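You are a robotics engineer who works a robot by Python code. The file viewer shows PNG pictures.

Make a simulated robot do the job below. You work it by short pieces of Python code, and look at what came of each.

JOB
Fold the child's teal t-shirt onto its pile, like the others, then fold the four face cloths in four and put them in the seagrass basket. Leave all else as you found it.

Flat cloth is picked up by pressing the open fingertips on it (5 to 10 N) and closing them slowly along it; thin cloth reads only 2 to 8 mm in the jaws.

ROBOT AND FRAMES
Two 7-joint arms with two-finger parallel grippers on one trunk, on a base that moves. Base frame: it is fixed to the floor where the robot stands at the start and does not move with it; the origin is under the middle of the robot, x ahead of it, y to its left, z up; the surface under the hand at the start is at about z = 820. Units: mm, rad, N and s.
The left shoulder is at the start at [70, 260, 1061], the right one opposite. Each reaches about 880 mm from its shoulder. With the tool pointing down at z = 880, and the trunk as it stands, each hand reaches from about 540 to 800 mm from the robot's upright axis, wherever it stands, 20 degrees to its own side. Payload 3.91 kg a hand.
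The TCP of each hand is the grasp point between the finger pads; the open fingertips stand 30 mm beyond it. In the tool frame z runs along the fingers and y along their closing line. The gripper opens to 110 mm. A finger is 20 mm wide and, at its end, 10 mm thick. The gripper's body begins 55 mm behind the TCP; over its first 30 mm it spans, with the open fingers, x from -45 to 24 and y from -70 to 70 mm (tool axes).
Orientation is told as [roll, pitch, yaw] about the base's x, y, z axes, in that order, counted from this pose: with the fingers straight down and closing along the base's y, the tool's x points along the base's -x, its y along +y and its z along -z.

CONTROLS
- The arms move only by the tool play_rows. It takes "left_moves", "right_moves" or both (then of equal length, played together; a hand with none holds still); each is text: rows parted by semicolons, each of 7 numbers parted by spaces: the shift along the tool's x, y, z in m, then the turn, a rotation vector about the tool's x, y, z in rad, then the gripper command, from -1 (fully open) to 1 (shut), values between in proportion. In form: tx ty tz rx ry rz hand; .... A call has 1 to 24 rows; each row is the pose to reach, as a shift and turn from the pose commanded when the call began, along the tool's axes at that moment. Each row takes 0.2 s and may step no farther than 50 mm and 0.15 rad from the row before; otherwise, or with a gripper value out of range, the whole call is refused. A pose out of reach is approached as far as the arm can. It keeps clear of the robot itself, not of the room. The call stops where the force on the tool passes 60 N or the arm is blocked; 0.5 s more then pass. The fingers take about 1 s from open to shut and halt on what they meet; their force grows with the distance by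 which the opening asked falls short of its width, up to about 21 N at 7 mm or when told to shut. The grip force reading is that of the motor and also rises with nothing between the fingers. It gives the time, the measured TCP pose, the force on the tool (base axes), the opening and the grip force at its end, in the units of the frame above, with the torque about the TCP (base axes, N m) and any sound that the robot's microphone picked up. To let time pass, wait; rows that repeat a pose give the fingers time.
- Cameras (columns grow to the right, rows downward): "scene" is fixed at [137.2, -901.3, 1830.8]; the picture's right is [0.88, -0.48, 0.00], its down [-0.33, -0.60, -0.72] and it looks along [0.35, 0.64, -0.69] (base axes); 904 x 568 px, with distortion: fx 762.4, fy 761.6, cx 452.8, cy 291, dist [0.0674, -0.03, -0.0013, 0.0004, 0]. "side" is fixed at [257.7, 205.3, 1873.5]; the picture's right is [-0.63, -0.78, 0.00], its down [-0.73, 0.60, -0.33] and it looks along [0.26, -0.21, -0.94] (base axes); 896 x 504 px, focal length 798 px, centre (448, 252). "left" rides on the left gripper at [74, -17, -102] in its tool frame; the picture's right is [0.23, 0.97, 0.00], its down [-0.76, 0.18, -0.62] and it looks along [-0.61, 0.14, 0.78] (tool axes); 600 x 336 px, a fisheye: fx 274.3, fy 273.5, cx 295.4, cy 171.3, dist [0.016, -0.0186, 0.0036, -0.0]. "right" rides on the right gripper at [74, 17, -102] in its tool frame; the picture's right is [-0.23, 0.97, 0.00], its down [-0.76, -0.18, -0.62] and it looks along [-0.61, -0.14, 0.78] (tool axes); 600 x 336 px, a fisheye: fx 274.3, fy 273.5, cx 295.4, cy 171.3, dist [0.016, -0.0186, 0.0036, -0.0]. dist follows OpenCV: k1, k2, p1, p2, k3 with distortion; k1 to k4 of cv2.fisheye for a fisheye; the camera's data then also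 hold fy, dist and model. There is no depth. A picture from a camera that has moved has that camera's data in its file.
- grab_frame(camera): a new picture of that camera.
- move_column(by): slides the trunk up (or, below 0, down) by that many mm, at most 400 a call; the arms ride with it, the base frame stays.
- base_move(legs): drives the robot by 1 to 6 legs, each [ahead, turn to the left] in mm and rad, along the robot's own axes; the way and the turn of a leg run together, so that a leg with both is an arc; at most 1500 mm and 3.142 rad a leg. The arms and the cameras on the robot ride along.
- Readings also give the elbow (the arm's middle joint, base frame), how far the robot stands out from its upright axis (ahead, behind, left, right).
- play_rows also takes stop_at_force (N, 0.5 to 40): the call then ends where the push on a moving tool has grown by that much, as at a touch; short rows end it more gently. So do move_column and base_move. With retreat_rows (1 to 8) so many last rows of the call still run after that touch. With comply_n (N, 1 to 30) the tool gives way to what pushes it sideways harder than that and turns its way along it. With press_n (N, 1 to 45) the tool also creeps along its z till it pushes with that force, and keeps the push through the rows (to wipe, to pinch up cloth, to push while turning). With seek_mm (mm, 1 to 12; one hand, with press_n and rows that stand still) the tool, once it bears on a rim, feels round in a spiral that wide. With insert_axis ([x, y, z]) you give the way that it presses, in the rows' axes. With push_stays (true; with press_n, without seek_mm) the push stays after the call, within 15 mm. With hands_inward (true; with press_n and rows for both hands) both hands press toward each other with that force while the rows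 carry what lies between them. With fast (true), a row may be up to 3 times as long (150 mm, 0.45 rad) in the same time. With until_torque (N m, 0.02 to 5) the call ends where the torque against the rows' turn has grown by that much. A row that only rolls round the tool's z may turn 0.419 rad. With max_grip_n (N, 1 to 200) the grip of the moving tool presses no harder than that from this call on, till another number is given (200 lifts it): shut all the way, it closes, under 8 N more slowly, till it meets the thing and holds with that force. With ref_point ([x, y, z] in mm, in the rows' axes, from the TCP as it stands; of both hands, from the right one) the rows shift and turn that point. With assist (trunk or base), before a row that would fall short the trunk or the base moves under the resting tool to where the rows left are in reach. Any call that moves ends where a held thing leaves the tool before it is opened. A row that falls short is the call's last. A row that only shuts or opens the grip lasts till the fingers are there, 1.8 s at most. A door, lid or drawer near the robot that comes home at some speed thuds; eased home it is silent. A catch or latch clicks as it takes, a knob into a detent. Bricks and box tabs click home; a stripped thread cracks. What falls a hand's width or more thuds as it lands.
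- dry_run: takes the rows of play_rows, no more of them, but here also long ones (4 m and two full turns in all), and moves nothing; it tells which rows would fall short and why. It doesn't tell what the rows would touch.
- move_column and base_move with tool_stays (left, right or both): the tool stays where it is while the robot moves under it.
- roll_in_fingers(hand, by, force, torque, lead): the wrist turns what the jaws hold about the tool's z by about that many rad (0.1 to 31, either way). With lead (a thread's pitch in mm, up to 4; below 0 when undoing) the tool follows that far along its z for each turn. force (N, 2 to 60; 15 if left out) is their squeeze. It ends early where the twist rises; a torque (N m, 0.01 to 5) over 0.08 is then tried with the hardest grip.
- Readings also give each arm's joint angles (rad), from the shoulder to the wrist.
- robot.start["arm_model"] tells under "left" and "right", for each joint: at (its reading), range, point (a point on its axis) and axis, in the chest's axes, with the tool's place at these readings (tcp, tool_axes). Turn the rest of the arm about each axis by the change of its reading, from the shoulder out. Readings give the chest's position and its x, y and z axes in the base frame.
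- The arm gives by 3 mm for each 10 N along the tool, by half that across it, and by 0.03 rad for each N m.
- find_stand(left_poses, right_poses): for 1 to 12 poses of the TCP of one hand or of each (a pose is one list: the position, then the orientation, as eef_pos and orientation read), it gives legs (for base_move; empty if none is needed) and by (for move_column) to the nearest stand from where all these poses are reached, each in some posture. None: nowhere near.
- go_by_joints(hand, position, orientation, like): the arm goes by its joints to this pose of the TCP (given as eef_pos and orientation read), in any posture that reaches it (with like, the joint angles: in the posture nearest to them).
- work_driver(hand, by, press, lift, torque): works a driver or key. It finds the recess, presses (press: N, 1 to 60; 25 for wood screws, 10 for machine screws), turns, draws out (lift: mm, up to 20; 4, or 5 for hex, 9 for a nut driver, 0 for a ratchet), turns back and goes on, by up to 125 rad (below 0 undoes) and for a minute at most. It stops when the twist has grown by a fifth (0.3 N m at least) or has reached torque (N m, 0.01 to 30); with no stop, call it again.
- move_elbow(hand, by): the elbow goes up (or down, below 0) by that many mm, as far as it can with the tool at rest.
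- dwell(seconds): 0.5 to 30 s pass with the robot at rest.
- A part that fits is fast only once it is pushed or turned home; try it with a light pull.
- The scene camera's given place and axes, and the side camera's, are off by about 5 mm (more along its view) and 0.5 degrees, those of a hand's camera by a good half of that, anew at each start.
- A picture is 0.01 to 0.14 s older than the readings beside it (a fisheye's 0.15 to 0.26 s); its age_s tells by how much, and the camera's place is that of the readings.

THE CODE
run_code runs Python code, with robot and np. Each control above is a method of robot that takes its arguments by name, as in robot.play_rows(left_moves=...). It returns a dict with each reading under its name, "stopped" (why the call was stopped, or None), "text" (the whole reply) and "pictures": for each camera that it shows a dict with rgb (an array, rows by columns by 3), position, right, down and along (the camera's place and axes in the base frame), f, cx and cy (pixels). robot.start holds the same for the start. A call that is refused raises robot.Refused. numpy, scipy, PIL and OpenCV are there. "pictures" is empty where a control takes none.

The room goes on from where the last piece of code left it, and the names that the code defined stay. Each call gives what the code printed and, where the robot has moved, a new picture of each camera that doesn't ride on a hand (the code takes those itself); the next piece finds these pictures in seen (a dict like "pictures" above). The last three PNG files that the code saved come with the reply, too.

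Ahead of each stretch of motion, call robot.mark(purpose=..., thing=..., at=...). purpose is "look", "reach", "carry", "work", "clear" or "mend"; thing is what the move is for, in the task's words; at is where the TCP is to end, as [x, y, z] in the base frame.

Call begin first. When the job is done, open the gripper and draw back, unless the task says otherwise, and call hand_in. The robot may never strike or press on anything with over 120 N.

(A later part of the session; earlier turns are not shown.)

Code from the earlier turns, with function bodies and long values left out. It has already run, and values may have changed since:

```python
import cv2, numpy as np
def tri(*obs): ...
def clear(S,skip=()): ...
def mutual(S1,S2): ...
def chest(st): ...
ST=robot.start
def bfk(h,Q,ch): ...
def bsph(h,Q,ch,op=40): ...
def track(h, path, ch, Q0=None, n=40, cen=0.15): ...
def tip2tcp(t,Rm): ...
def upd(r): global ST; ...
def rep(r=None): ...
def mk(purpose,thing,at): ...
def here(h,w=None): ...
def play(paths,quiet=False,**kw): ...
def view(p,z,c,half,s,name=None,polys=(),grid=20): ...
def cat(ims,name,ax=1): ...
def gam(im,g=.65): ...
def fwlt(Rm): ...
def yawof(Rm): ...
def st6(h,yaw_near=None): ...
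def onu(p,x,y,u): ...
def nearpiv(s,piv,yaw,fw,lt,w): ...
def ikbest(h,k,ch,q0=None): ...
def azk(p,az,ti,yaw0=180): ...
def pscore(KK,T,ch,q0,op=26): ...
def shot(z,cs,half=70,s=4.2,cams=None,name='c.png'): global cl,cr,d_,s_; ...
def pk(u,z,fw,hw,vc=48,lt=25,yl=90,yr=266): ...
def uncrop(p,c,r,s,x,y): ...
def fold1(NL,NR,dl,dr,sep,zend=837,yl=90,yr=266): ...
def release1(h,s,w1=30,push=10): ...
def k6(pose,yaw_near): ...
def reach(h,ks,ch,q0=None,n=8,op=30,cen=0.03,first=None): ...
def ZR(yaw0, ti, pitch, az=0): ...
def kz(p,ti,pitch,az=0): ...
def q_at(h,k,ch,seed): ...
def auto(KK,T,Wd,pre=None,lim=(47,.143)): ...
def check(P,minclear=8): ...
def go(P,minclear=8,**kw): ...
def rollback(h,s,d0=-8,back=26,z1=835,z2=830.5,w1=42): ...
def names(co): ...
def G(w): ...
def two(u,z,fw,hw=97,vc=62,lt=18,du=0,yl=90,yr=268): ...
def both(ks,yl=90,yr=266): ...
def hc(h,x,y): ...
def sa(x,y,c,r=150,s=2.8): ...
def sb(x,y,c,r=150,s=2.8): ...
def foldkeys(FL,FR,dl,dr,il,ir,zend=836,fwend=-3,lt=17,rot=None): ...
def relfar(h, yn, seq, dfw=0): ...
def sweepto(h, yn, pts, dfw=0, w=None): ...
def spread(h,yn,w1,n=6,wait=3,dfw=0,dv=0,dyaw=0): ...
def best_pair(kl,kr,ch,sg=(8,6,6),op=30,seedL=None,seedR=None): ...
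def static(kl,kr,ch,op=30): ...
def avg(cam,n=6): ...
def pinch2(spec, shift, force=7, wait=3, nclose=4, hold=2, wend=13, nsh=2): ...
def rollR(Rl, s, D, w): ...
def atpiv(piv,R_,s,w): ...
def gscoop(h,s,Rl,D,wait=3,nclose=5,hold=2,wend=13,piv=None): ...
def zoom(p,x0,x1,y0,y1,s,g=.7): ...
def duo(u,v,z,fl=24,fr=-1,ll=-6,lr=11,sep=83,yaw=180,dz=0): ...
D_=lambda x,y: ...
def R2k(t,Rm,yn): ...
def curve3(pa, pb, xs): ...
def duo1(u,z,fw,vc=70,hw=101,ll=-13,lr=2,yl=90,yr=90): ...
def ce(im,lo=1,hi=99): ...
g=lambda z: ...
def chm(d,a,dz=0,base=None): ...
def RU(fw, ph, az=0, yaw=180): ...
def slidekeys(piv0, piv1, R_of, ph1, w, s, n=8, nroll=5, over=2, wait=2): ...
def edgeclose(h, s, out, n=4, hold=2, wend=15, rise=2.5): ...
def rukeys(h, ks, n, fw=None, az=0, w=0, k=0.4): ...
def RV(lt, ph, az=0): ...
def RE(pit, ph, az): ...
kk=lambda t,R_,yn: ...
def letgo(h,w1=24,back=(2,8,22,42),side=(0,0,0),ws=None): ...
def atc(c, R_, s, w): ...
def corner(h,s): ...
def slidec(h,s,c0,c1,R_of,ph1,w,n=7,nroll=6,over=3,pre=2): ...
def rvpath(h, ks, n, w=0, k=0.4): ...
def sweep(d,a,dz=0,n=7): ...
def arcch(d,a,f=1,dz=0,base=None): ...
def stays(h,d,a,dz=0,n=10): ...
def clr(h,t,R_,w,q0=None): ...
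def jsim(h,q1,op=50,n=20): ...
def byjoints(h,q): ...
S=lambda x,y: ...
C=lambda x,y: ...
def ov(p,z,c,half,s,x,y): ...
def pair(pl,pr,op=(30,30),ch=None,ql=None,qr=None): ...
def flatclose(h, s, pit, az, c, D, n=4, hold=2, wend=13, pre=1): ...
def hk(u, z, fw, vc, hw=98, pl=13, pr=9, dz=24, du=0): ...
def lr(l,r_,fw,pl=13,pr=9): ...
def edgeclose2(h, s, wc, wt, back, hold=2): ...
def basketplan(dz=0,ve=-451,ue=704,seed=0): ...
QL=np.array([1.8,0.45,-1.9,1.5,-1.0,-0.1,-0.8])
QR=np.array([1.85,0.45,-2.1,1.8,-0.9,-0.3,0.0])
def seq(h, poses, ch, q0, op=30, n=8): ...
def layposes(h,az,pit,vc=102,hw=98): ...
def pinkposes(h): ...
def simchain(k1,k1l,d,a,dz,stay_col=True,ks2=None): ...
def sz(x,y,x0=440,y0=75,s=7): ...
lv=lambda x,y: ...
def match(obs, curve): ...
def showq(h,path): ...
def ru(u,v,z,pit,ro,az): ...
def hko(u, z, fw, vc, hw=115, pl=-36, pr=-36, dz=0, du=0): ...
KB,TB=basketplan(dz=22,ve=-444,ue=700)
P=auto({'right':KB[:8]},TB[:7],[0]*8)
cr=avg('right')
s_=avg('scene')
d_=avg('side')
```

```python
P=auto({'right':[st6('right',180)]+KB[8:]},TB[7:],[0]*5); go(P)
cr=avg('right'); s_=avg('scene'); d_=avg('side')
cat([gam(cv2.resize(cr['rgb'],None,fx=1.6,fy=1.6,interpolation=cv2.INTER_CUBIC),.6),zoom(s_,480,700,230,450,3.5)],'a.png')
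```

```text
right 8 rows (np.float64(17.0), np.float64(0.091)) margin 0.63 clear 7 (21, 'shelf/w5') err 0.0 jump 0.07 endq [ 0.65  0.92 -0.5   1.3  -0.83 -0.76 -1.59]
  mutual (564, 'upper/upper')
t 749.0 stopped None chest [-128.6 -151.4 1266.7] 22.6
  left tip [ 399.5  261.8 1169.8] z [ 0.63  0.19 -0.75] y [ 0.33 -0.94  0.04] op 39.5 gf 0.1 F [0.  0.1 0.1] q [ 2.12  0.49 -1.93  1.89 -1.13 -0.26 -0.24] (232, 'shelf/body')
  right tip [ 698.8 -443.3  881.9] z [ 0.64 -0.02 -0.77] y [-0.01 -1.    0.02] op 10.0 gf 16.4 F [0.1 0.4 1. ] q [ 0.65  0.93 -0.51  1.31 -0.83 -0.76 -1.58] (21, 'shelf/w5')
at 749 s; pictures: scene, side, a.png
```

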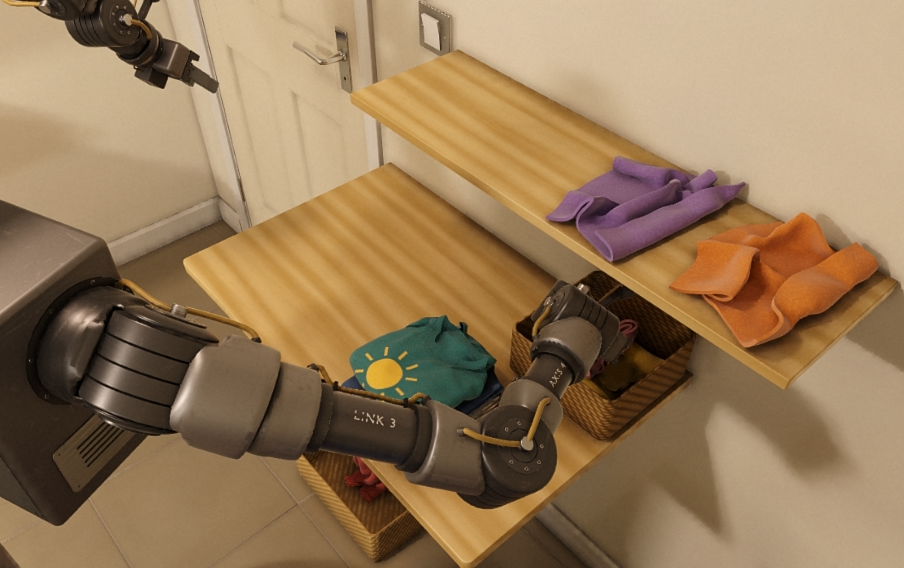

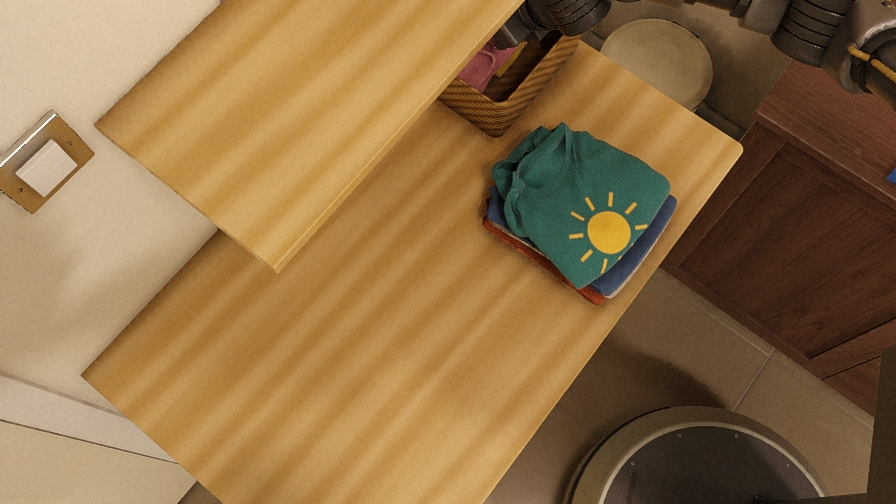

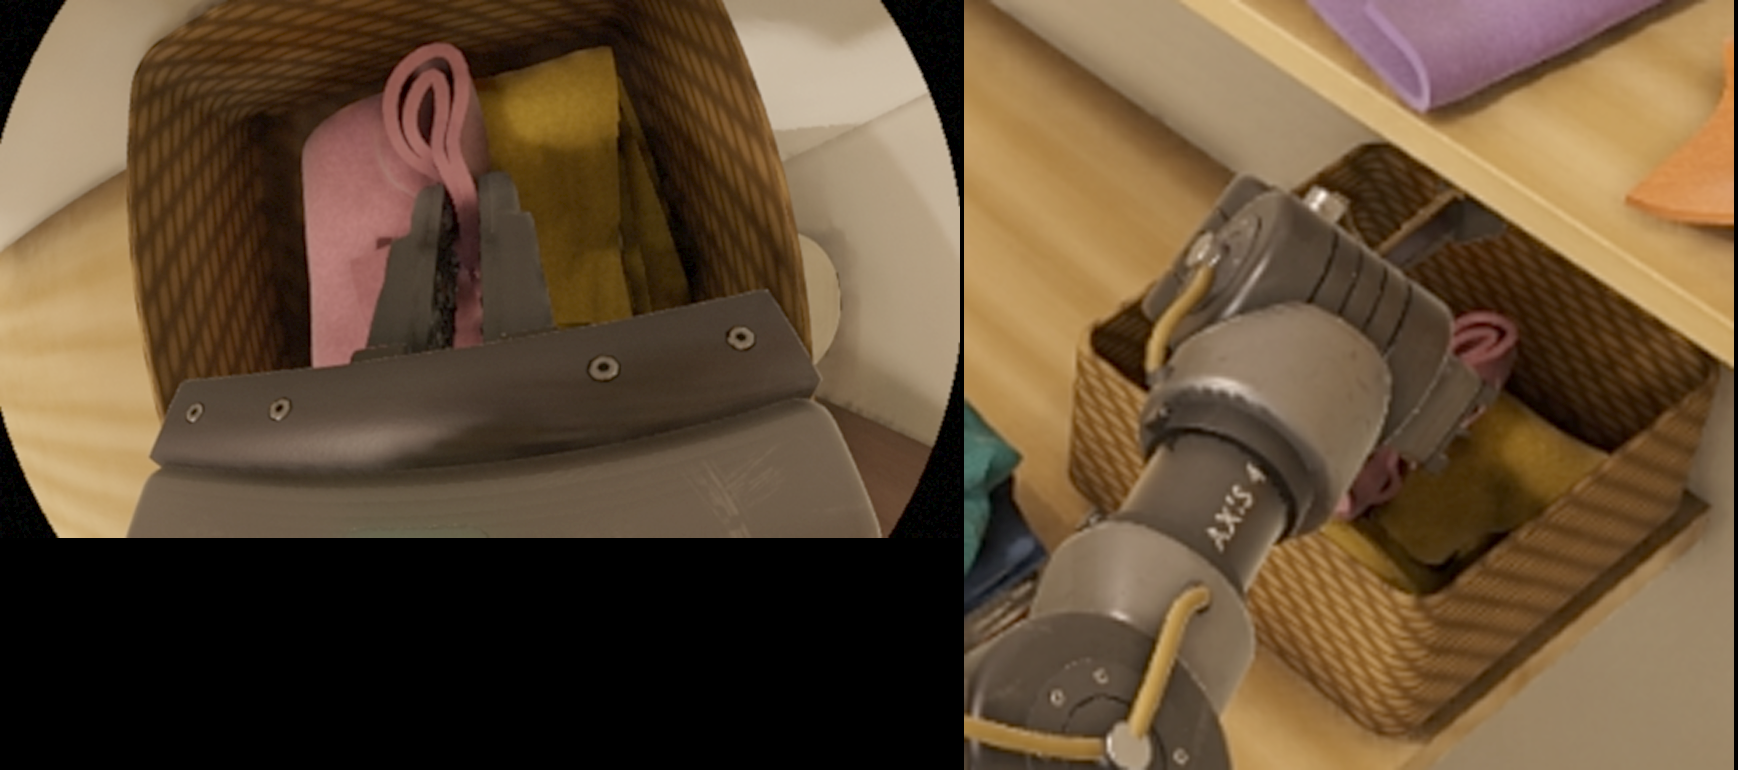

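```python
KK={'right':[st6('right',180),[697,-447,885,180,40,-3],[688,-454,903,180,44,-2],[670,-452,928,179,52,2],[646,-442,952,178,56,6]]}
P=auto(KK,[2,2,2,2],[10,24,40,46,46])
mk('clear','pink face cloth in the basket',(622,-443,968))
go(P)
cr=avg('right'); s_=avg('scene'); d_=avg('side')
cat([gam(cv2.resize(cr['rgb'],None,fx=1.6,fy=1.6,interpolation=cv2.INTER_CUBIC),.6),zoom(s_,480,700,230,450,3.5)],'a.png')
cat([gam(view(cr,875,(690,-430),110,4),.6)],'b.png')
```

```text
right 8 rows (np.float64(18.3), np.float64(0.077)) margin 0.64 clear 2 (20, 'basketF/body') err 0.0 jump 0.12 endq [ 0.3   1.17 -0.43  1.8  -0.43 -0.78 -1.46]
  mutual (565, 'upper/upper')
t 751.4 stopped None chest [-128.4 -151.4 1265.1] 22.6
  left tip [ 399.7  261.9 1169.8] z [ 0.63  0.19 -0.75] y [ 0.33 -0.94  0.04] op 39.5 gf 0.0 F [ 0.1 -0.2 -0.2] q [ 2.12  0.49 -1.92  1.89 -1.13 -0.26 -0.24] (232, 'shelf/body')
  right tip [ 645.6 -441.6  952. ] z [ 0.83  0.05 -0.56] y [ 0.01 -1.   -0.08] op 45.9 gf 0.1 F [ 0.1 -0.3  0.3] q [ 0.29  1.16 -0.42  1.8  -0.45 -0.8  -1.46] (39, 'shelf/cam')
at 751 s; pictures: scene, side, a.png, b.png
```

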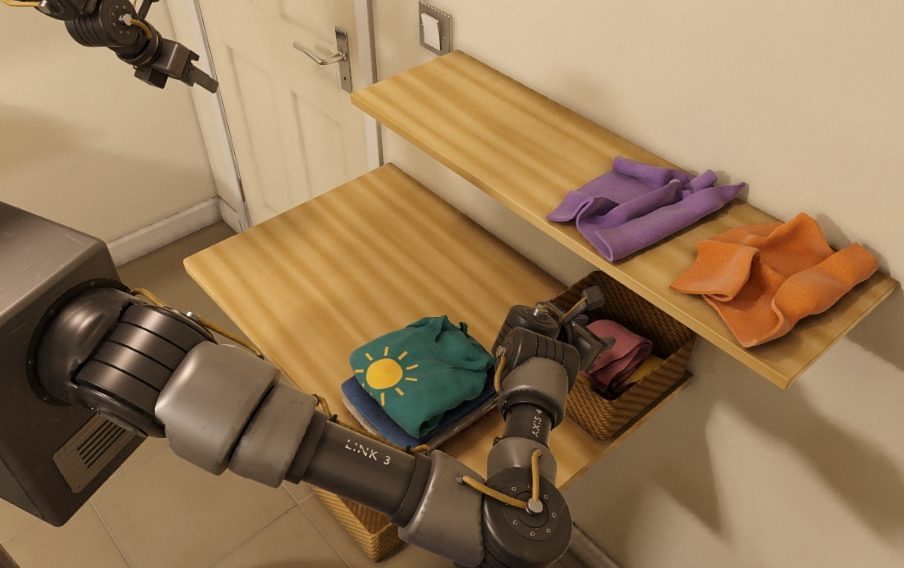

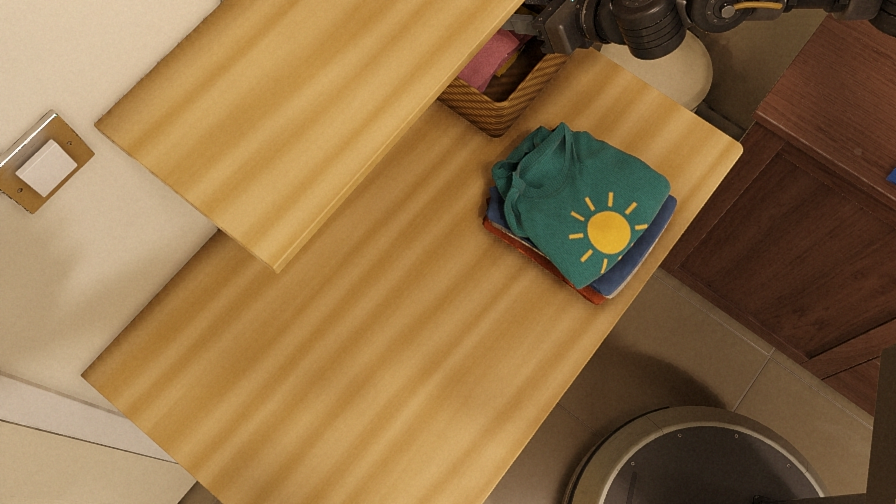

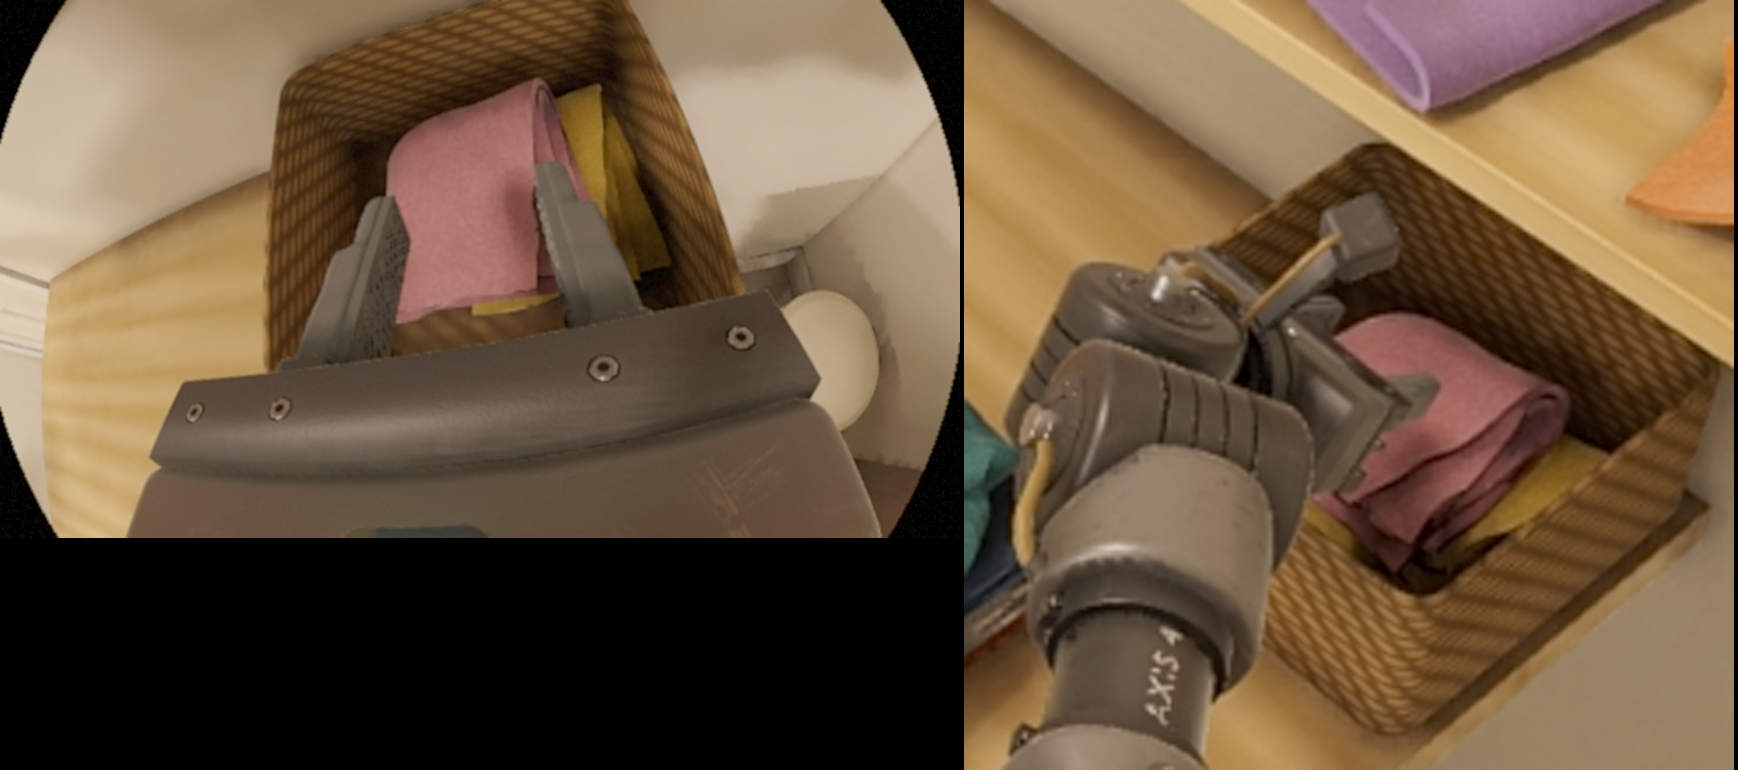

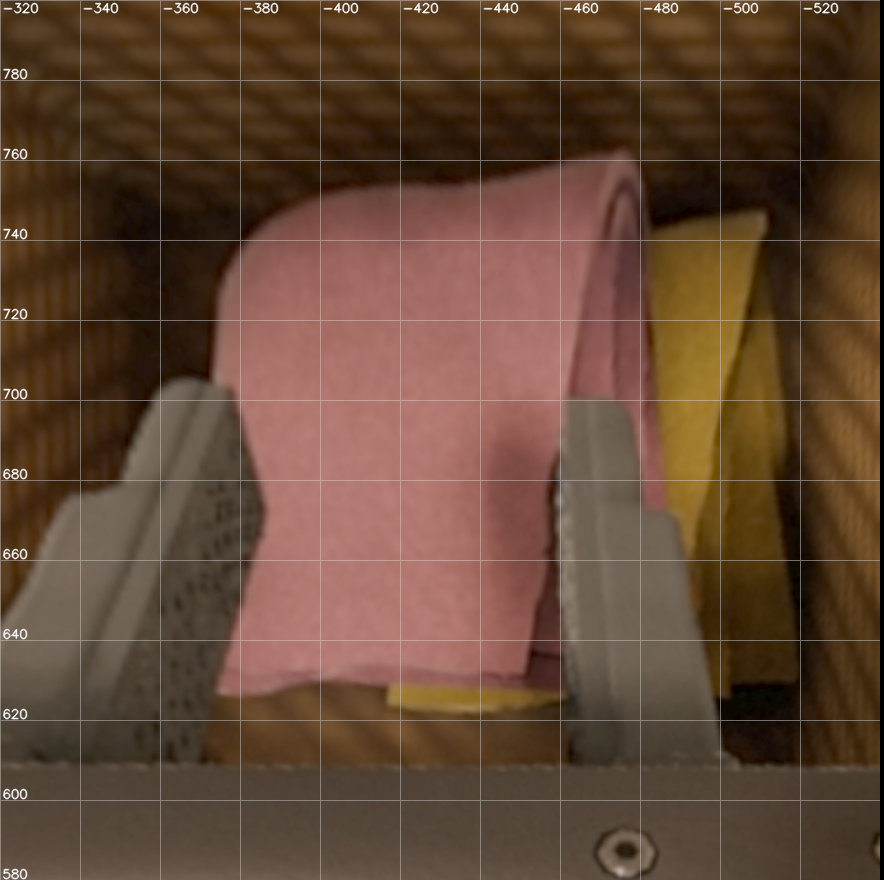

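```python
cr0=cr
KK={'right':[st6('right',180),[589,-432,972,178,54,6],[530,-420,991,178,44,5]]}
P=auto(KK,[3,3],[46,46,46]); go(P)
cr=avg('right'); s_=avg('scene'); d_=avg('side')
cat([zoom(s_,500,700,260,450,4.5,.6),zoom(d_,425,600,0,145,5,.6)],'a.png')
cat([gam(cv2.resize(cr['rgb'],None,fx=2.4,fy=2.4,interpolation=cv2.INTER_CUBIC),.6)],'b.png')
```

```text
right 6 rows (np.float64(20.5), np.float64(0.077)) margin 0.18 clear 1 (28, 'shelf/cam') err 0.0 jump 0.28 endq [ 0.48  1.29 -0.43  2.2  -1.29 -0.8  -0.61]
  mutual (545, 'body/w6')
t 753.2 stopped None chest [-128.4 -151.8 1265.1] 22.6
  left tip [ 399.7  261.3 1169.9] z [ 0.63  0.19 -0.75] y [ 0.33 -0.94  0.04] op 39.5 gf 0.1 F [-0.1 -0.1  0. ] q [ 2.12  0.49 -1.92  1.89 -1.13 -0.26 -0.24] (232, 'shelf/body')
  right tip [ 530.5 -420.2  991.4] z [ 0.69  0.07 -0.72] y [ 0.   -1.   -0.09] op 45.9 gf 0.1 F [-0.1 -0.3  0.5] q [ 0.48  1.29 -0.42  2.2  -1.28 -0.79 -0.62] (41, 'shelf/cam')
at 753 s; pictures: scene, side, a.png, b.png
```

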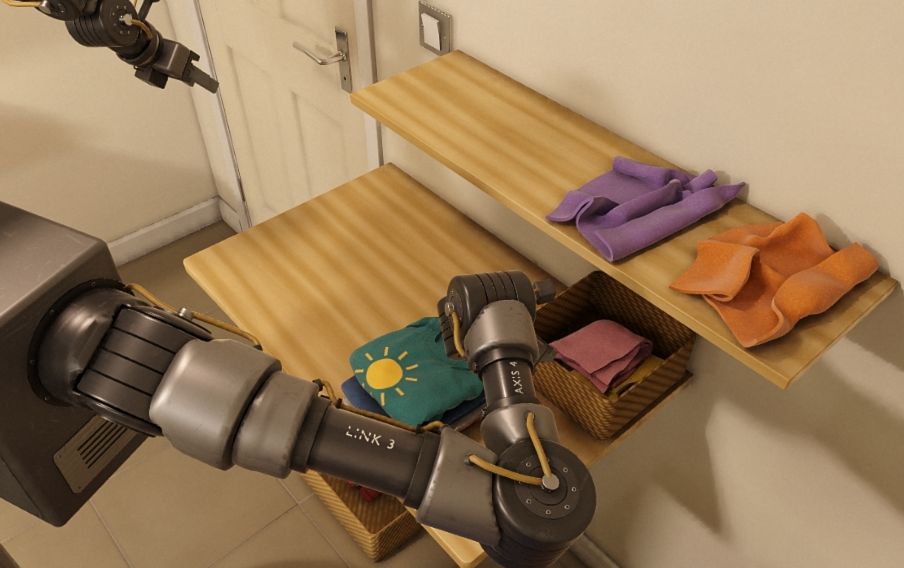

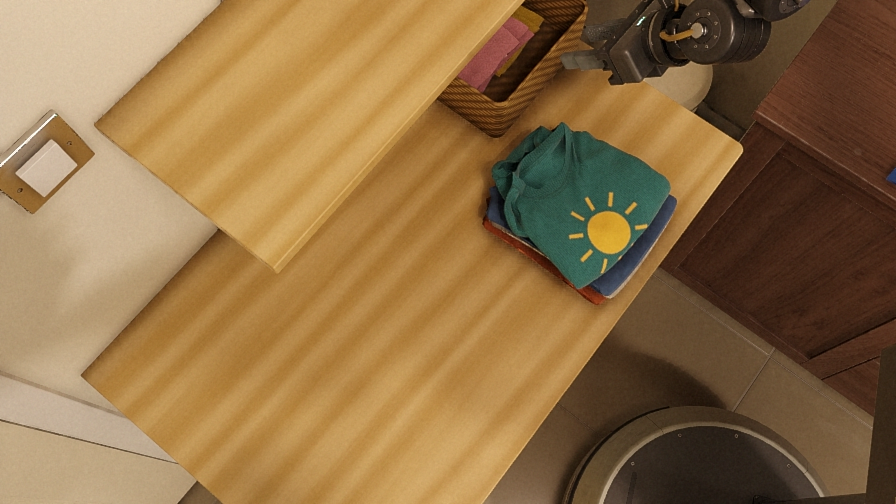

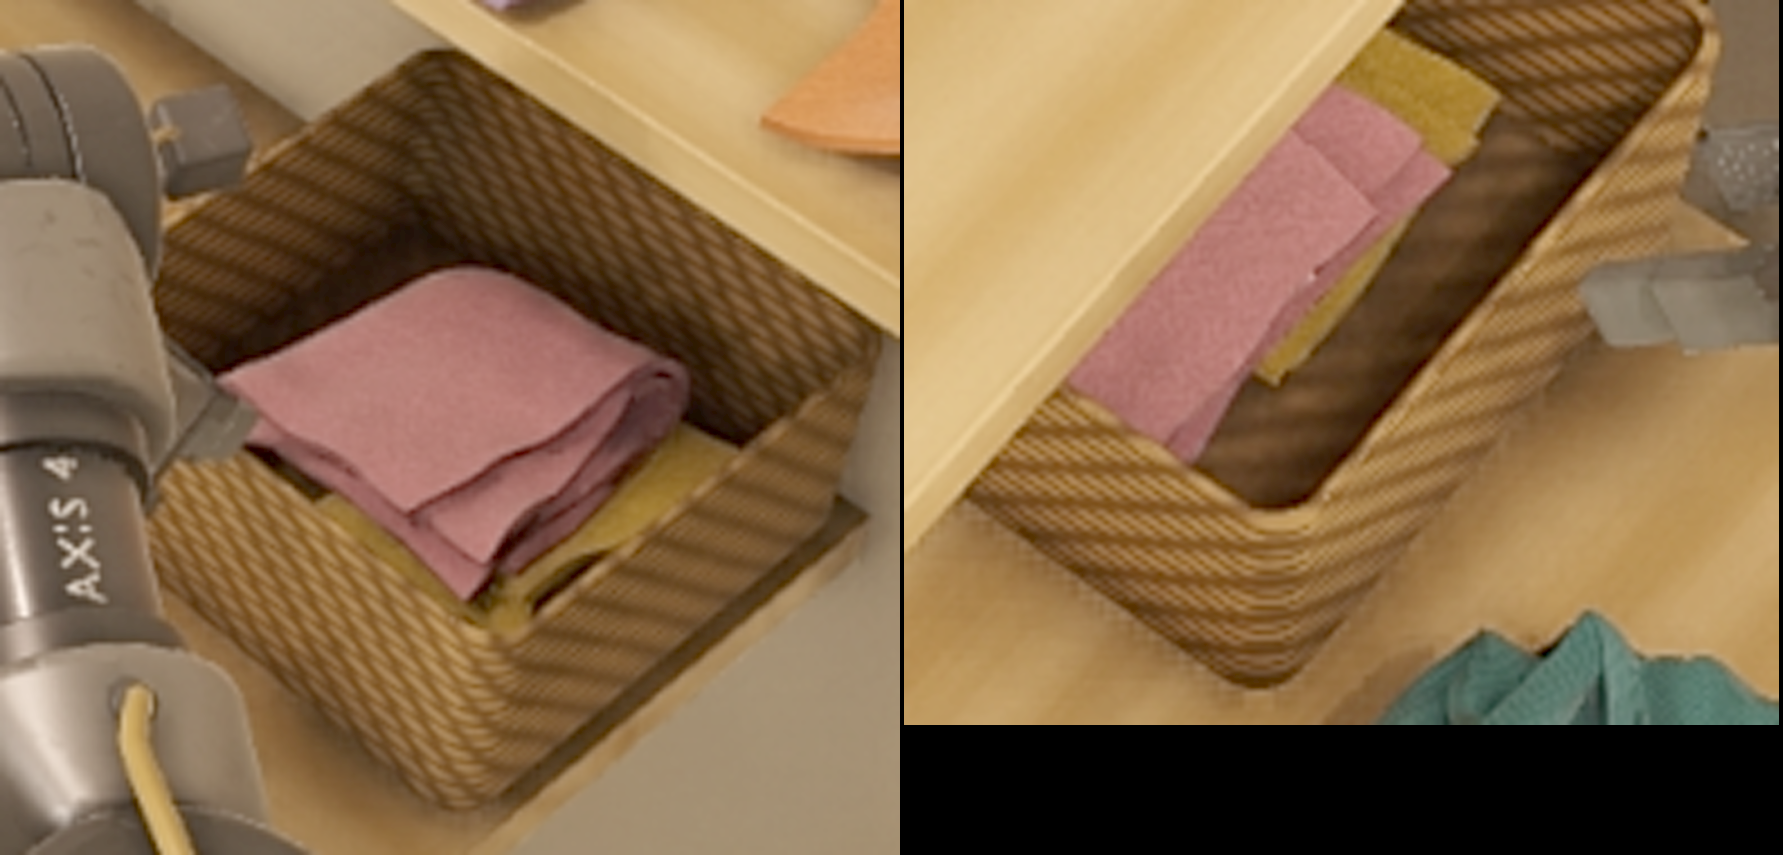

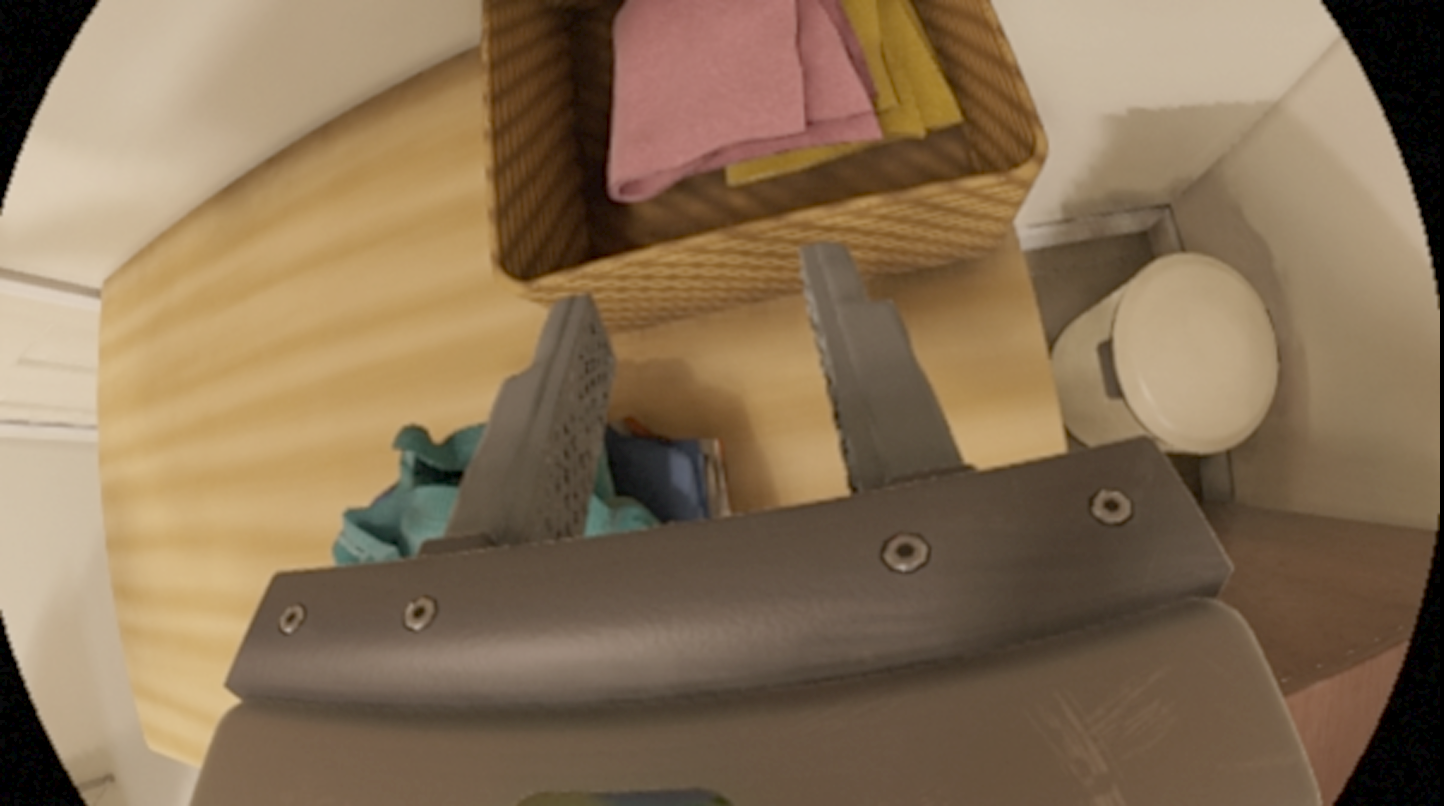

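```python
S=lambda x,y:(s_,500+(x+.5)/4.5-.5,260+(y+.5)/4.5-.5)
D=lambda x,y:(d_,425+(x-904+.5)/5-.5,(y+.5)/5-.5)
C=lambda x,y:(cr,(x+.5)/2.4-.5,(y+.5)/2.4-.5)
print('top near right',tri(S(408,510),D(1378,213),C(805,130)))
print('2nd near right',tri(S(487,562),D(1423,140),C(878,115)))
print('3rd near right',tri(S(472,597),D(1450,172),C(882,138)))
print('top near left',tri(S(222,378),C(610,185)))
print('low near left',tri(S(248,440),C(630,203)))
print('yellow near left',tri(S(312,510),D(1280,385),C(728,185)))
print('yellow near right',tri(D(1503,100),C(925,135)))
c0=lambda x,y:ov(cr0,875,(690,-430),110,4,x,y)
print('top far right',tri(S(655,355),c0(620,152)))
print('far left',tri(S(460,265),c0(260,215)))
cat([gam(view(cr0,870,(690,-430),110,4),.6),gam(view(cr,870,(690,-430),110,4),.6)],'a.png')
```

```text
top near right (array([ 630.8, -451.6,  871.3]), [1.6, 0.9, 2.2])
2nd near right (array([ 636.5, -484.3,  865.2]), [0.1, 0.5, 0.6])
3rd near right (array([ 627.9, -485.8,  855.3]), [1.1, 1.2, 2.0])
top near left (array([ 648.7, -345.9,  838.4]), [0.4, 0.4])
low near left (array([ 664. , -343.2,  788. ]), [6.4, 6.4])
yellow near left (array([ 631.5, -408.3,  832. ]), [2.1, 1.4, 3.0])
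yellow near right (array([ 619.3, -501.1,  877.2]), [3.5, 3.5])
top far right (array([ 736.9, -474.6,  898.3]), [3.3, 3.3])
far left (array([ 741.1, -384.9,  873.6]), [4.9, 4.9])
at 753 s; pictures: a.png
```

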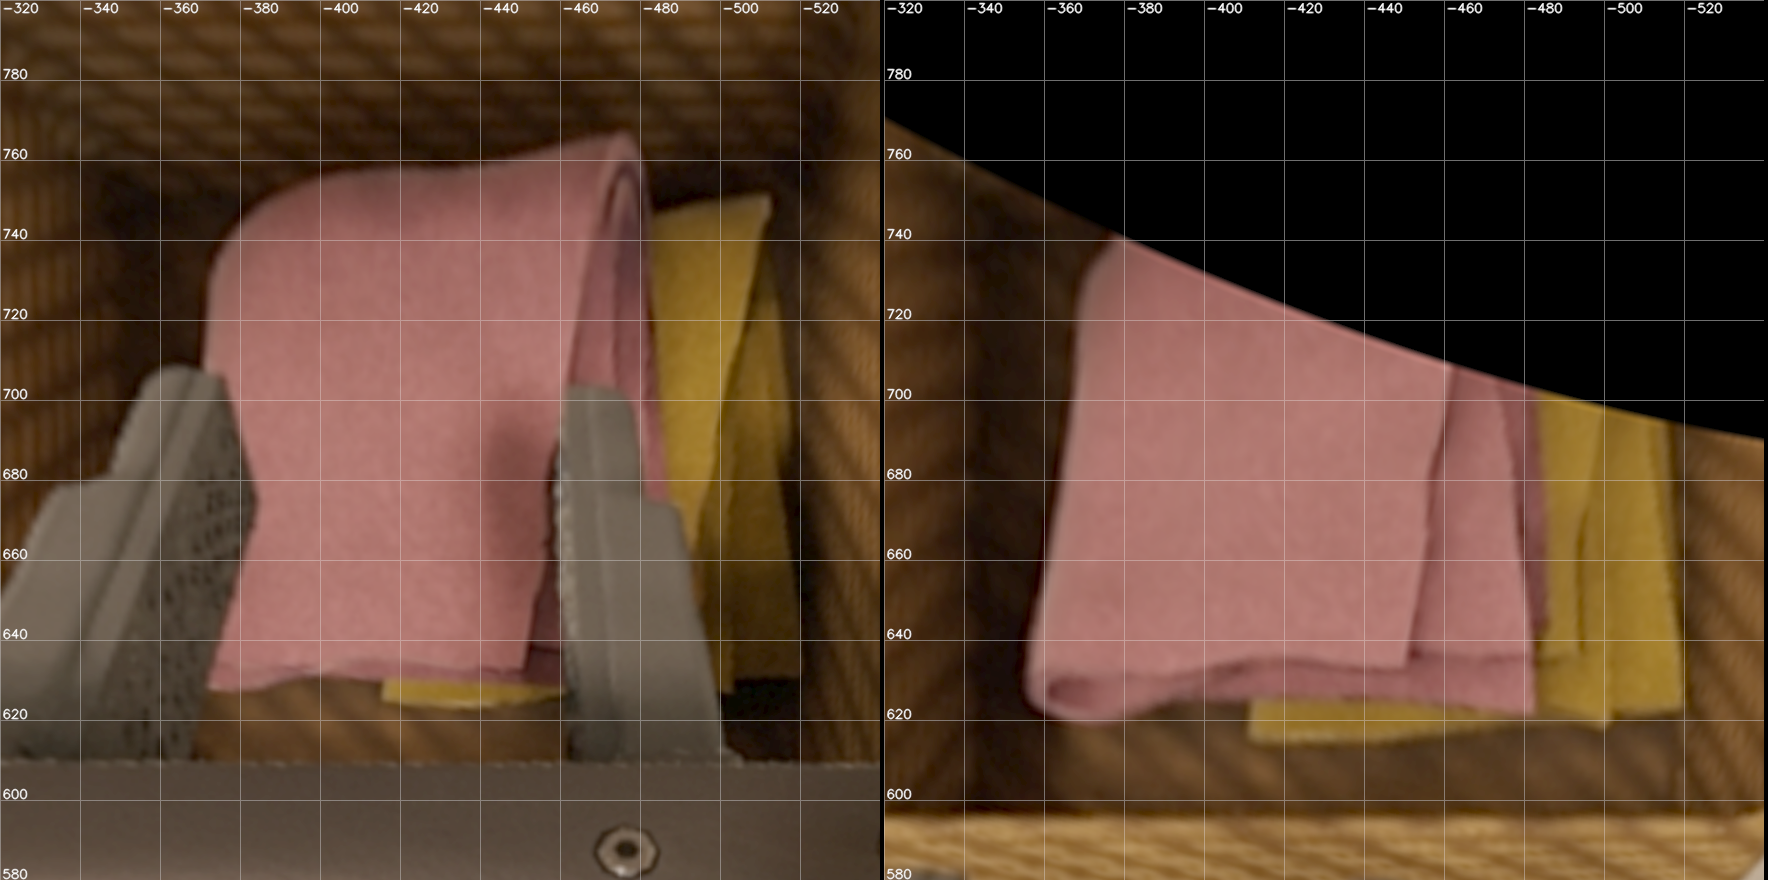

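```python
cat([zoom(s_,540,680,165,270,10)],'a.png')
CH0=chest(ST).copy()
def purposes(h,azl=-90):
    if h=='left':
        sg=1 if azl<0 else -1
        L=lambda pit,fw:RU(sg*pit,sg*fw,azl)
        return [((570,-385,1215),L(20,10)),((560,-385,1186),L(20,10)),((540,-385,1175),L(20,48)),((545,-335,1225),L(30,35)),((500,-315,1315),L(30,22)),((405,-300,1365),L(30,14))]
    return [((545,-560,1250),RU(38,0,0)),((595,-468,1193),RU(36,0,0)),((562,-512,1272),RU(8,24,-44)),((495,-510,1320),RU(-20,22,-76)),((405,-505,1365),RU(-28,16,-88))]
for d,a,dz in [(80,-45,95),(80,-52,95),(120,-48,95),(120,-55,95),(150,-52,95),(150,-60,95),(100,-60,95)]:
    c=arcch(d,a,1,dz); print(d,a,dz,c.round(2))
    for h,q,az in (('left',QL,-90),('left',QL,90),('right',QR,0)):
        o,qs=seq(h,purposes(h,az),c,q); print('   ',h,az,o,qs[1].round(2))
```

```text
80 -45 95 [ -50.45 -151.61 1360.1    -0.39]
    left -90 [(0.47, 0, 100), (0.48, 0, 72), (0.34, 0, 70), (0.39, 0, 78), (0.52, 0, 112), (0.43, 0, 127)] [ 1.96  0.12 -1.97  1.36 -0.96  0.25 -1.44]
    left 90 [(0.24, 0, 102), (0.3, 0, 79), (0.26, 0, 77), (0.29, 0, 84), (0.44, 0, 113), (0.41, 0, 127)] [ 1.88  0.14 -1.81  1.33 -1.11  0.17  1.62]
    right 0 [(0.52, 0, 140), (0.54, 0, 70), (0.32, 0, 81), (0.2, 0, 130), (0.2, 0, 145)] [ 1.95  0.18 -2.02  1.4  -0.85 -0.05 -0.68]
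80 -52 95 [ -51.26 -156.33 1360.1    -0.51]
    left -90 [(0.45, 0, 100), (0.46, 0, 72), (0.27, 0, 70), (0.31, 0, 78), (0.41, 0, 112), (0.31, 0, 131)] [ 2.    0.32 -1.99  1.55 -0.98  0.18 -1.36]
    left 90 [(0.25, 0, 102), (0.31, 0, 79), (0.2, 0, 77), (0.24, 0, 84), (0.41, 0, 113), (0.31, 0, 131)] [ 1.92  0.34 -1.85  1.53 -1.1   0.12  1.72]
    right 0 [(0.55, 0, 128), (0.39, 0, 70), (0.31, 0, 81), (0.15, 0, 103), (0.15, 0, 117)] [ 1.92 -0.01 -2.    1.21 -0.82  0.03 -0.75]
120 -48 95 [ -11.92 -154.58 1360.1    -0.44]
    left -90 [(0.45, 0, 100), (0.46, 0, 72), (0.25, 0, 70), (0.29, 0, 78), (0.38, 0, 112), (0.29, 0, 93)] [ 2.    0.21 -1.95  1.59 -0.97  0.15 -1.28]
    left 90 [(0.27, 0, 102), (0.32, 0, 79), (0.18, 0, 77), (0.22, 0, 84), (0.38, 0, 113), (0.29, 0, 94)] [ 1.93  0.23 -1.83  1.57 -1.09  0.1   1.81]
    right 0 [(0.54, 0, 140), (0.55, 0, 70), (0.35, 0, 81), (0.25, 0, 132), (0.24, 0, 149)] [ 1.97  0.18 -2.    1.53 -0.85 -0.1  -0.62]
120 -55 95 [ -13.38 -161.6  1360.1    -0.57]
    left -90 [(0.42, 0, 100), (0.44, 0, 72), (0.18, 0, 70), (0.22, 0, 78), (0.24, 0, 112), (0.17, 0, 105)] [ 2.04  0.4  -1.98  1.76 -1.    0.1  -1.21]
    left 90 [(0.27, 0, 102), (0.32, 0, 79), (0.13, 0, 77), (0.18, 0, 84), (0.24, 0, 113), (0.17, 0, 105)] [ 1.98  0.42 -1.88  1.75 -1.09  0.06  1.9 ]
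    right 0 [(0.57, 0, 128), (0.39, 0, 70), (0.34, 0, 81), (0.2, 0, 108), (0.2, 0, 123)] [ 1.95 -0.01 -1.98  1.35 -0.82 -0.02 -0.68]
150 -52 95 [  16.24 -160.32 1360.1    -0.51]
    left -90 [(0.42, 0, 100), (0.44, 0, 72), (0.18, 0, 70), (0.22, 0, 78), (0.22, 0, 112), (0.16, 0, 75)] [ 2.04  0.31 -1.95  1.79 -0.99  0.08 -1.14]
    left 90 [(0.28, 0, 102), (0.33, 0, 79), (0.13, 0, 77), (0.18, 0, 84), (0.22, 0, 113), (0.16, 0, 75)] [ 1.98  0.33 -1.86  1.78 -1.08  0.05  1.97]
    right 0 [(0.56, 0, 140), (0.52, 0, 70), (0.37, 0, 81), (0.27, 0, 127), (0.26, 0, 144)] [ 1.98  0.12 -1.98  1.58 -0.85 -0.11 -0.59]
150 -60 95 [  13.64 -170.17 1360.1    -0.65]
    left -90 [(0.39, 0, 100), (0.41, 0, 72), (0.12, 0, 70), (0.06, 0, 78), (0.05, 0, 112), (0.04, 0, 89)] [ 2.09  0.51 -2.    1.97 -1.03  0.03 -1.06]
    left 90 [(0.27, 0, 102), (0.32, 0, 79), (0.09, 0, 77), (0.06, 0, 84), (0.05, 0, 113), (0.04, 0, 89)] [ 2.04  0.53 -1.92  1.97 -1.09  0.01  2.07]
    right 0 [(0.59, 0, 119), (0.32, 0, 70), (0.33, 0, 81), (0.21, 0, 101), (0.21, 0, 116)] [ 1.96 -0.08 -1.95  1.38 -0.82 -0.03 -0.67]
100 -60 95 [ -33.71 -164.04 1360.1    -0.65]
    left -90 [(0.4, 0, 100), (0.42, 0, 72), (0.15, 0, 70), (0.2, 0, 78), (0.2, 0, 112), (0.14, 0, 131)] [ 2.06  0.53 -2.01  1.81 -1.01  0.08 -1.23]
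    left 90 [(0.26, 0, 102), (0.31, 0, 79), (0.11, 0, 77), (0.16, 0, 84), (0.2, 0, 113), (0.14, 0, 131)] [ 2.    0.55 -1.91  1.8  -1.1   0.06  1.89]
    right 0 [(0.48, 0, 110), (0.21, 0, 70), (0.14, 0, 81), (0.15, 0, 84), (0.11, 0, 92)] [ 1.91 -0.19 -1.98  1.09 -0.8   0.09 -0.79]
at 753 s; pictures: a.png
```

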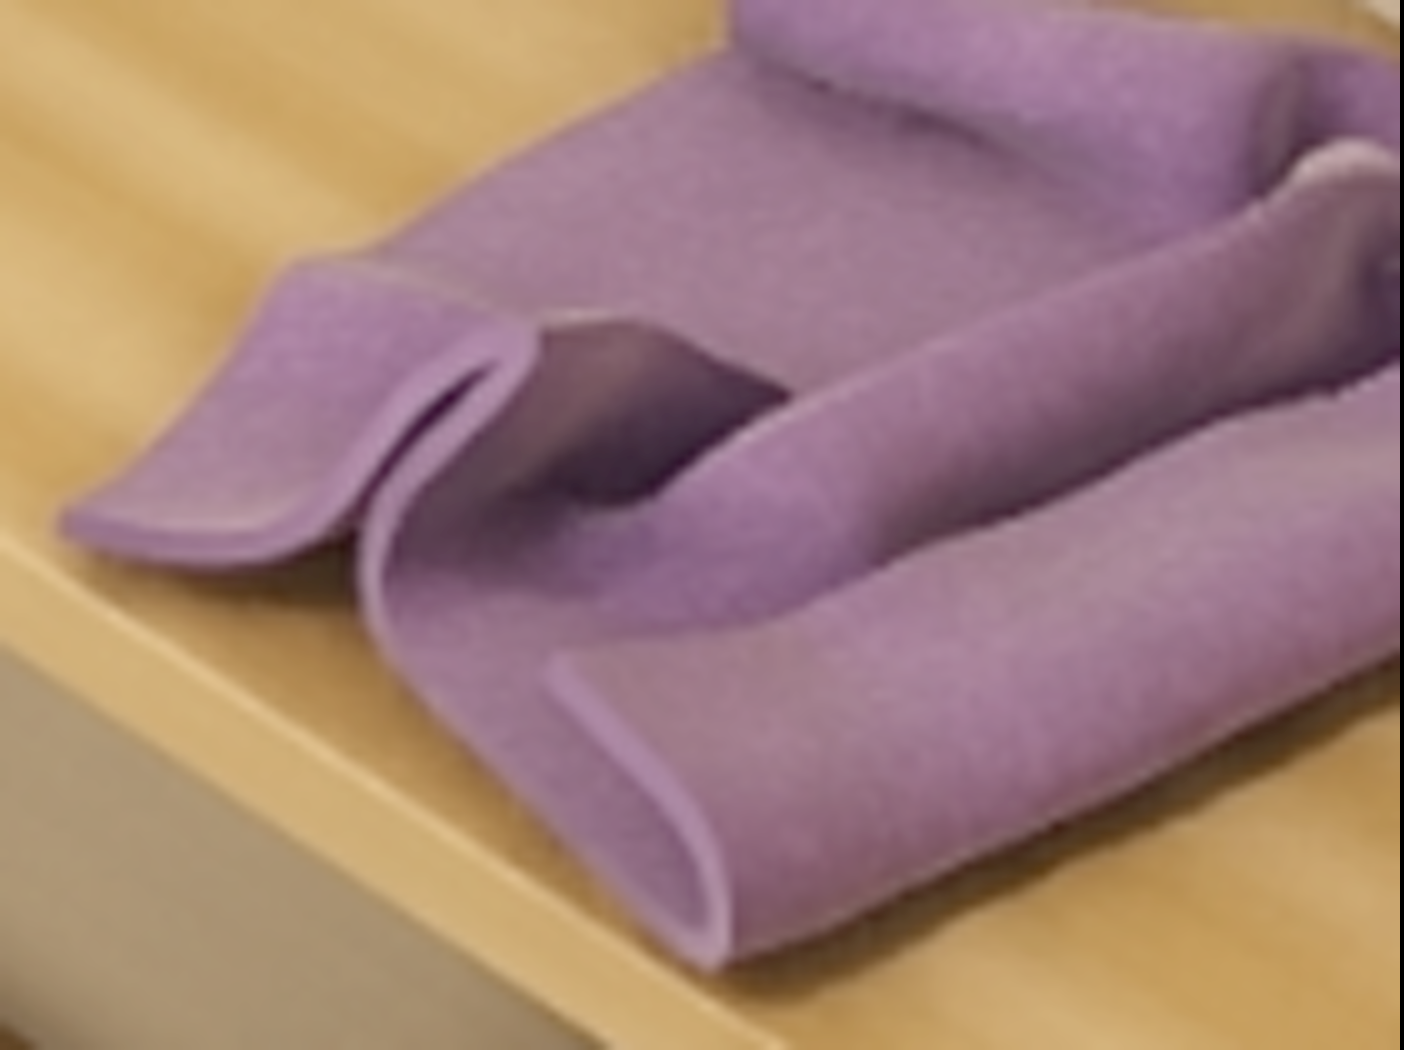

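```python
mk('reach','purple face cloth',(560,-385,1215))
upd(robot.move_column(by=96,tool_stays='right')); rep()
assert ST['stopped'] is None
q=np.array(ST['right_joint angles']); t,Rm,_=here('right'); ql=np.array(ST['left_joint angles'])
for f in np.linspace(0,1,7):
    c=arcch(85,-45,f); Qs,M,Cl,E=track('right',[(tip2tcp(t,Rm),Rm)],c,Q0=q,cen=.03); q=Qs[0,-1]
    Sr=bsph('right',q[None],c,40)[0]; Sl=bsph('left',ql[None],c,40)[0]; pts,axs,p,R_=bfk('left',ql[None],c)
    print(round(f,2),q.round(2),M.min().round(2),clear(Sr),clear(Sl),mutual(Sl,Sr),(p[0]+30*R_[0,:,2]).round(),round(yawof(R_[0])),fwlt(R_[0]).round())
```

```text
t 755.3 stopped None chest [-128.3 -151.4 1362.2] 22.6
  left tip [ 399.4  262.5 1265. ] z [ 0.63  0.19 -0.75] y [ 0.33 -0.94  0.04] op 39.5 gf 0.0 F [-0.3 -0.  -0.1] q [ 2.12  0.49 -1.93  1.89 -1.13 -0.26 -0.24] (273, 'shelf/body')
  right tip [ 530.6 -420.3  990.5] z [ 0.69  0.07 -0.72] y [ 0.   -1.   -0.09] op 45.9 gf 0.1 F [ 0.  -0.3  0.4] q [ 0.14  1.23 -0.43  2.05 -0.7  -0.89 -1.1 ] (41, 'shelf/cam')
0.0 [ 0.14  1.23 -0.43  2.05 -0.69 -0.89 -1.1 ] 0.46 (41, 'shelf/cam') (273, 'shelf/body') (573, 'body/w6') [ 399.  262. 1265.] -160 [40. 14.]
0.17 [ 0.35  1.02 -0.48  2.   -0.88 -0.94 -1.17] 0.51 (41, 'shelf/cam') (207, 'shelf/finger') (516, 'body/w6') [ 462.  194. 1265.] -168 [41.  8.]
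0.33 [ 0.49  0.85 -0.55  1.94 -0.97 -0.97 -1.25] 0.5 (41, 'shelf/cam') (153, 'shelf/finger') (456, 'body/w6') [ 516.  119. 1265.] -175 [41.  2.]
0.5 [ 0.6   0.69 -0.63  1.87 -0.99 -1.   -1.33] 0.47 (41, 'shelf/cam') (134, 'shelf/finger') (397, 'body/w6') [ 559.   37. 1265.] 177 [41. -5.]
0.67 [ 0.67  0.55 -0.7   1.79 -0.98 -1.01 -1.42] 0.49 (41, 'shelf/cam') (129, 'shelf/body') (337, 'body/w6') [ 591.  -50. 1265.] 170 [ 40. -11.]
0.83 [ 0.73  0.41 -0.78  1.71 -0.94 -1.01 -1.51] 0.52 (41, 'shelf/cam') (124, 'shelf/body') (278, 'body/w6') [ 611. -140. 1265.] 162 [ 39. -17.]
1.0 [ 0.78  0.28 -0.86  1.63 -0.9  -1.   -1.6 ] 0.57 (41, 'shelf/cam') (123, 'shelf/body') (223, 'body/w6') [ 620. -232. 1265.] 155 [ 38. -22.]
at 755 s; pictures: scene, side
```

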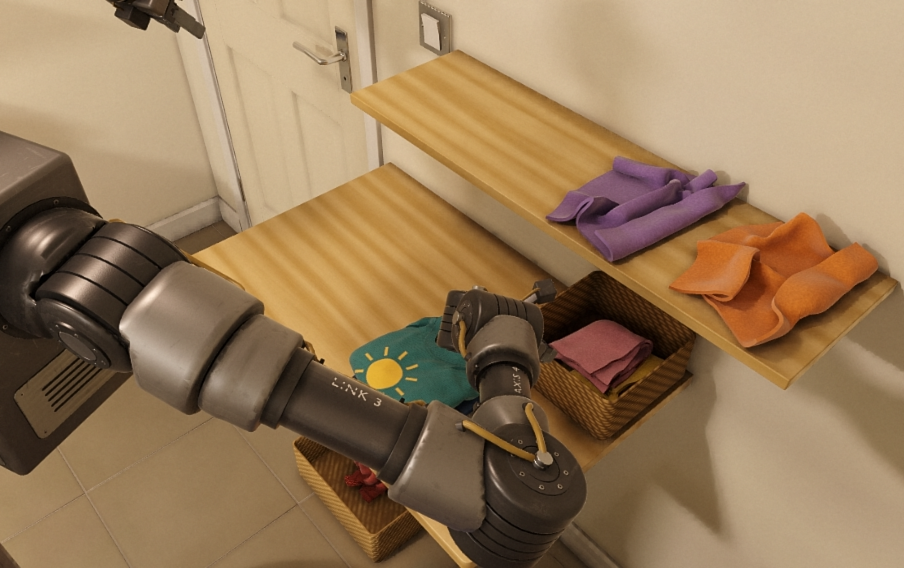

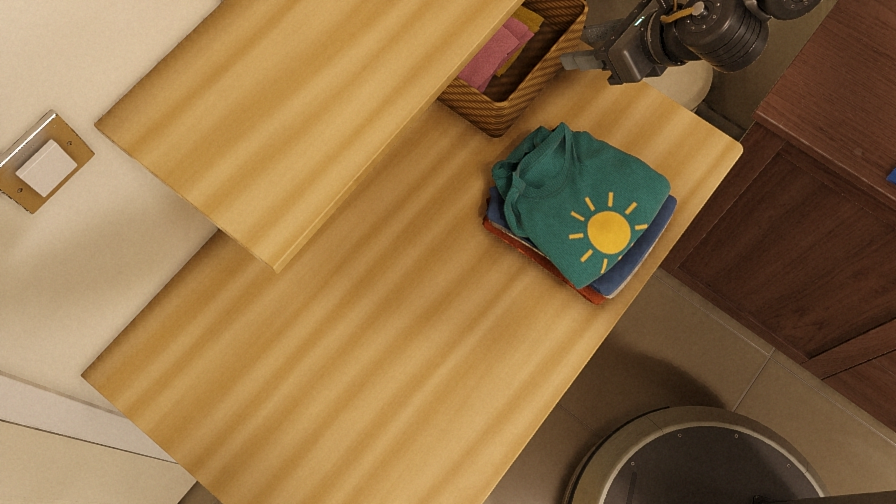

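```python
print('elbow now',bfk('right',np.array(ST['right_joint angles'])[None],chest(ST))[0][0,3].round(),'after',bfk('right',q[None],c)[0][0,3].round())
upd(robot.base_move(legs=[[85,float(np.radians(-45))]],tool_stays='right')); rep()
cl=avg('left'); s_=avg('scene'); d_=avg('side')
cat([gam(cv2.resize(cl['rgb'],None,fx=2.4,fy=2.4,interpolation=cv2.INTER_CUBIC),.7)],'a.png')
cat([gam(view(cl,1192,(630,-430),100,5),.7)],'b.png')
```

```text
elbow now [ 216. -671. 1228.] after [ 143. -597. 1112.]
t 762.7 stopped None chest [ -45.1 -151.3 1362.2] -22.4
  left tip [ 620.7 -232.9 1266. ] z [ 0.58 -0.32 -0.75] y [-0.44 -0.9   0.04] op 39.5 gf 0.0 F [ 0.2 -0.  -0.2] q [ 2.12  0.5  -1.92  1.89 -1.13 -0.26 -0.24] (125, 'shelf/body')
  right tip [ 531.2 -420.9  991. ] z [ 0.69  0.06 -0.72] y [-0.   -1.   -0.09] op 45.9 gf 0.1 F [ 0.3 -0.4 -0.2] q [ 0.78  0.28 -0.87  1.63 -0.89 -1.   -1.6 ] (41, 'shelf/cam')
at 763 s; pictures: scene, side, a.png, b.png
```

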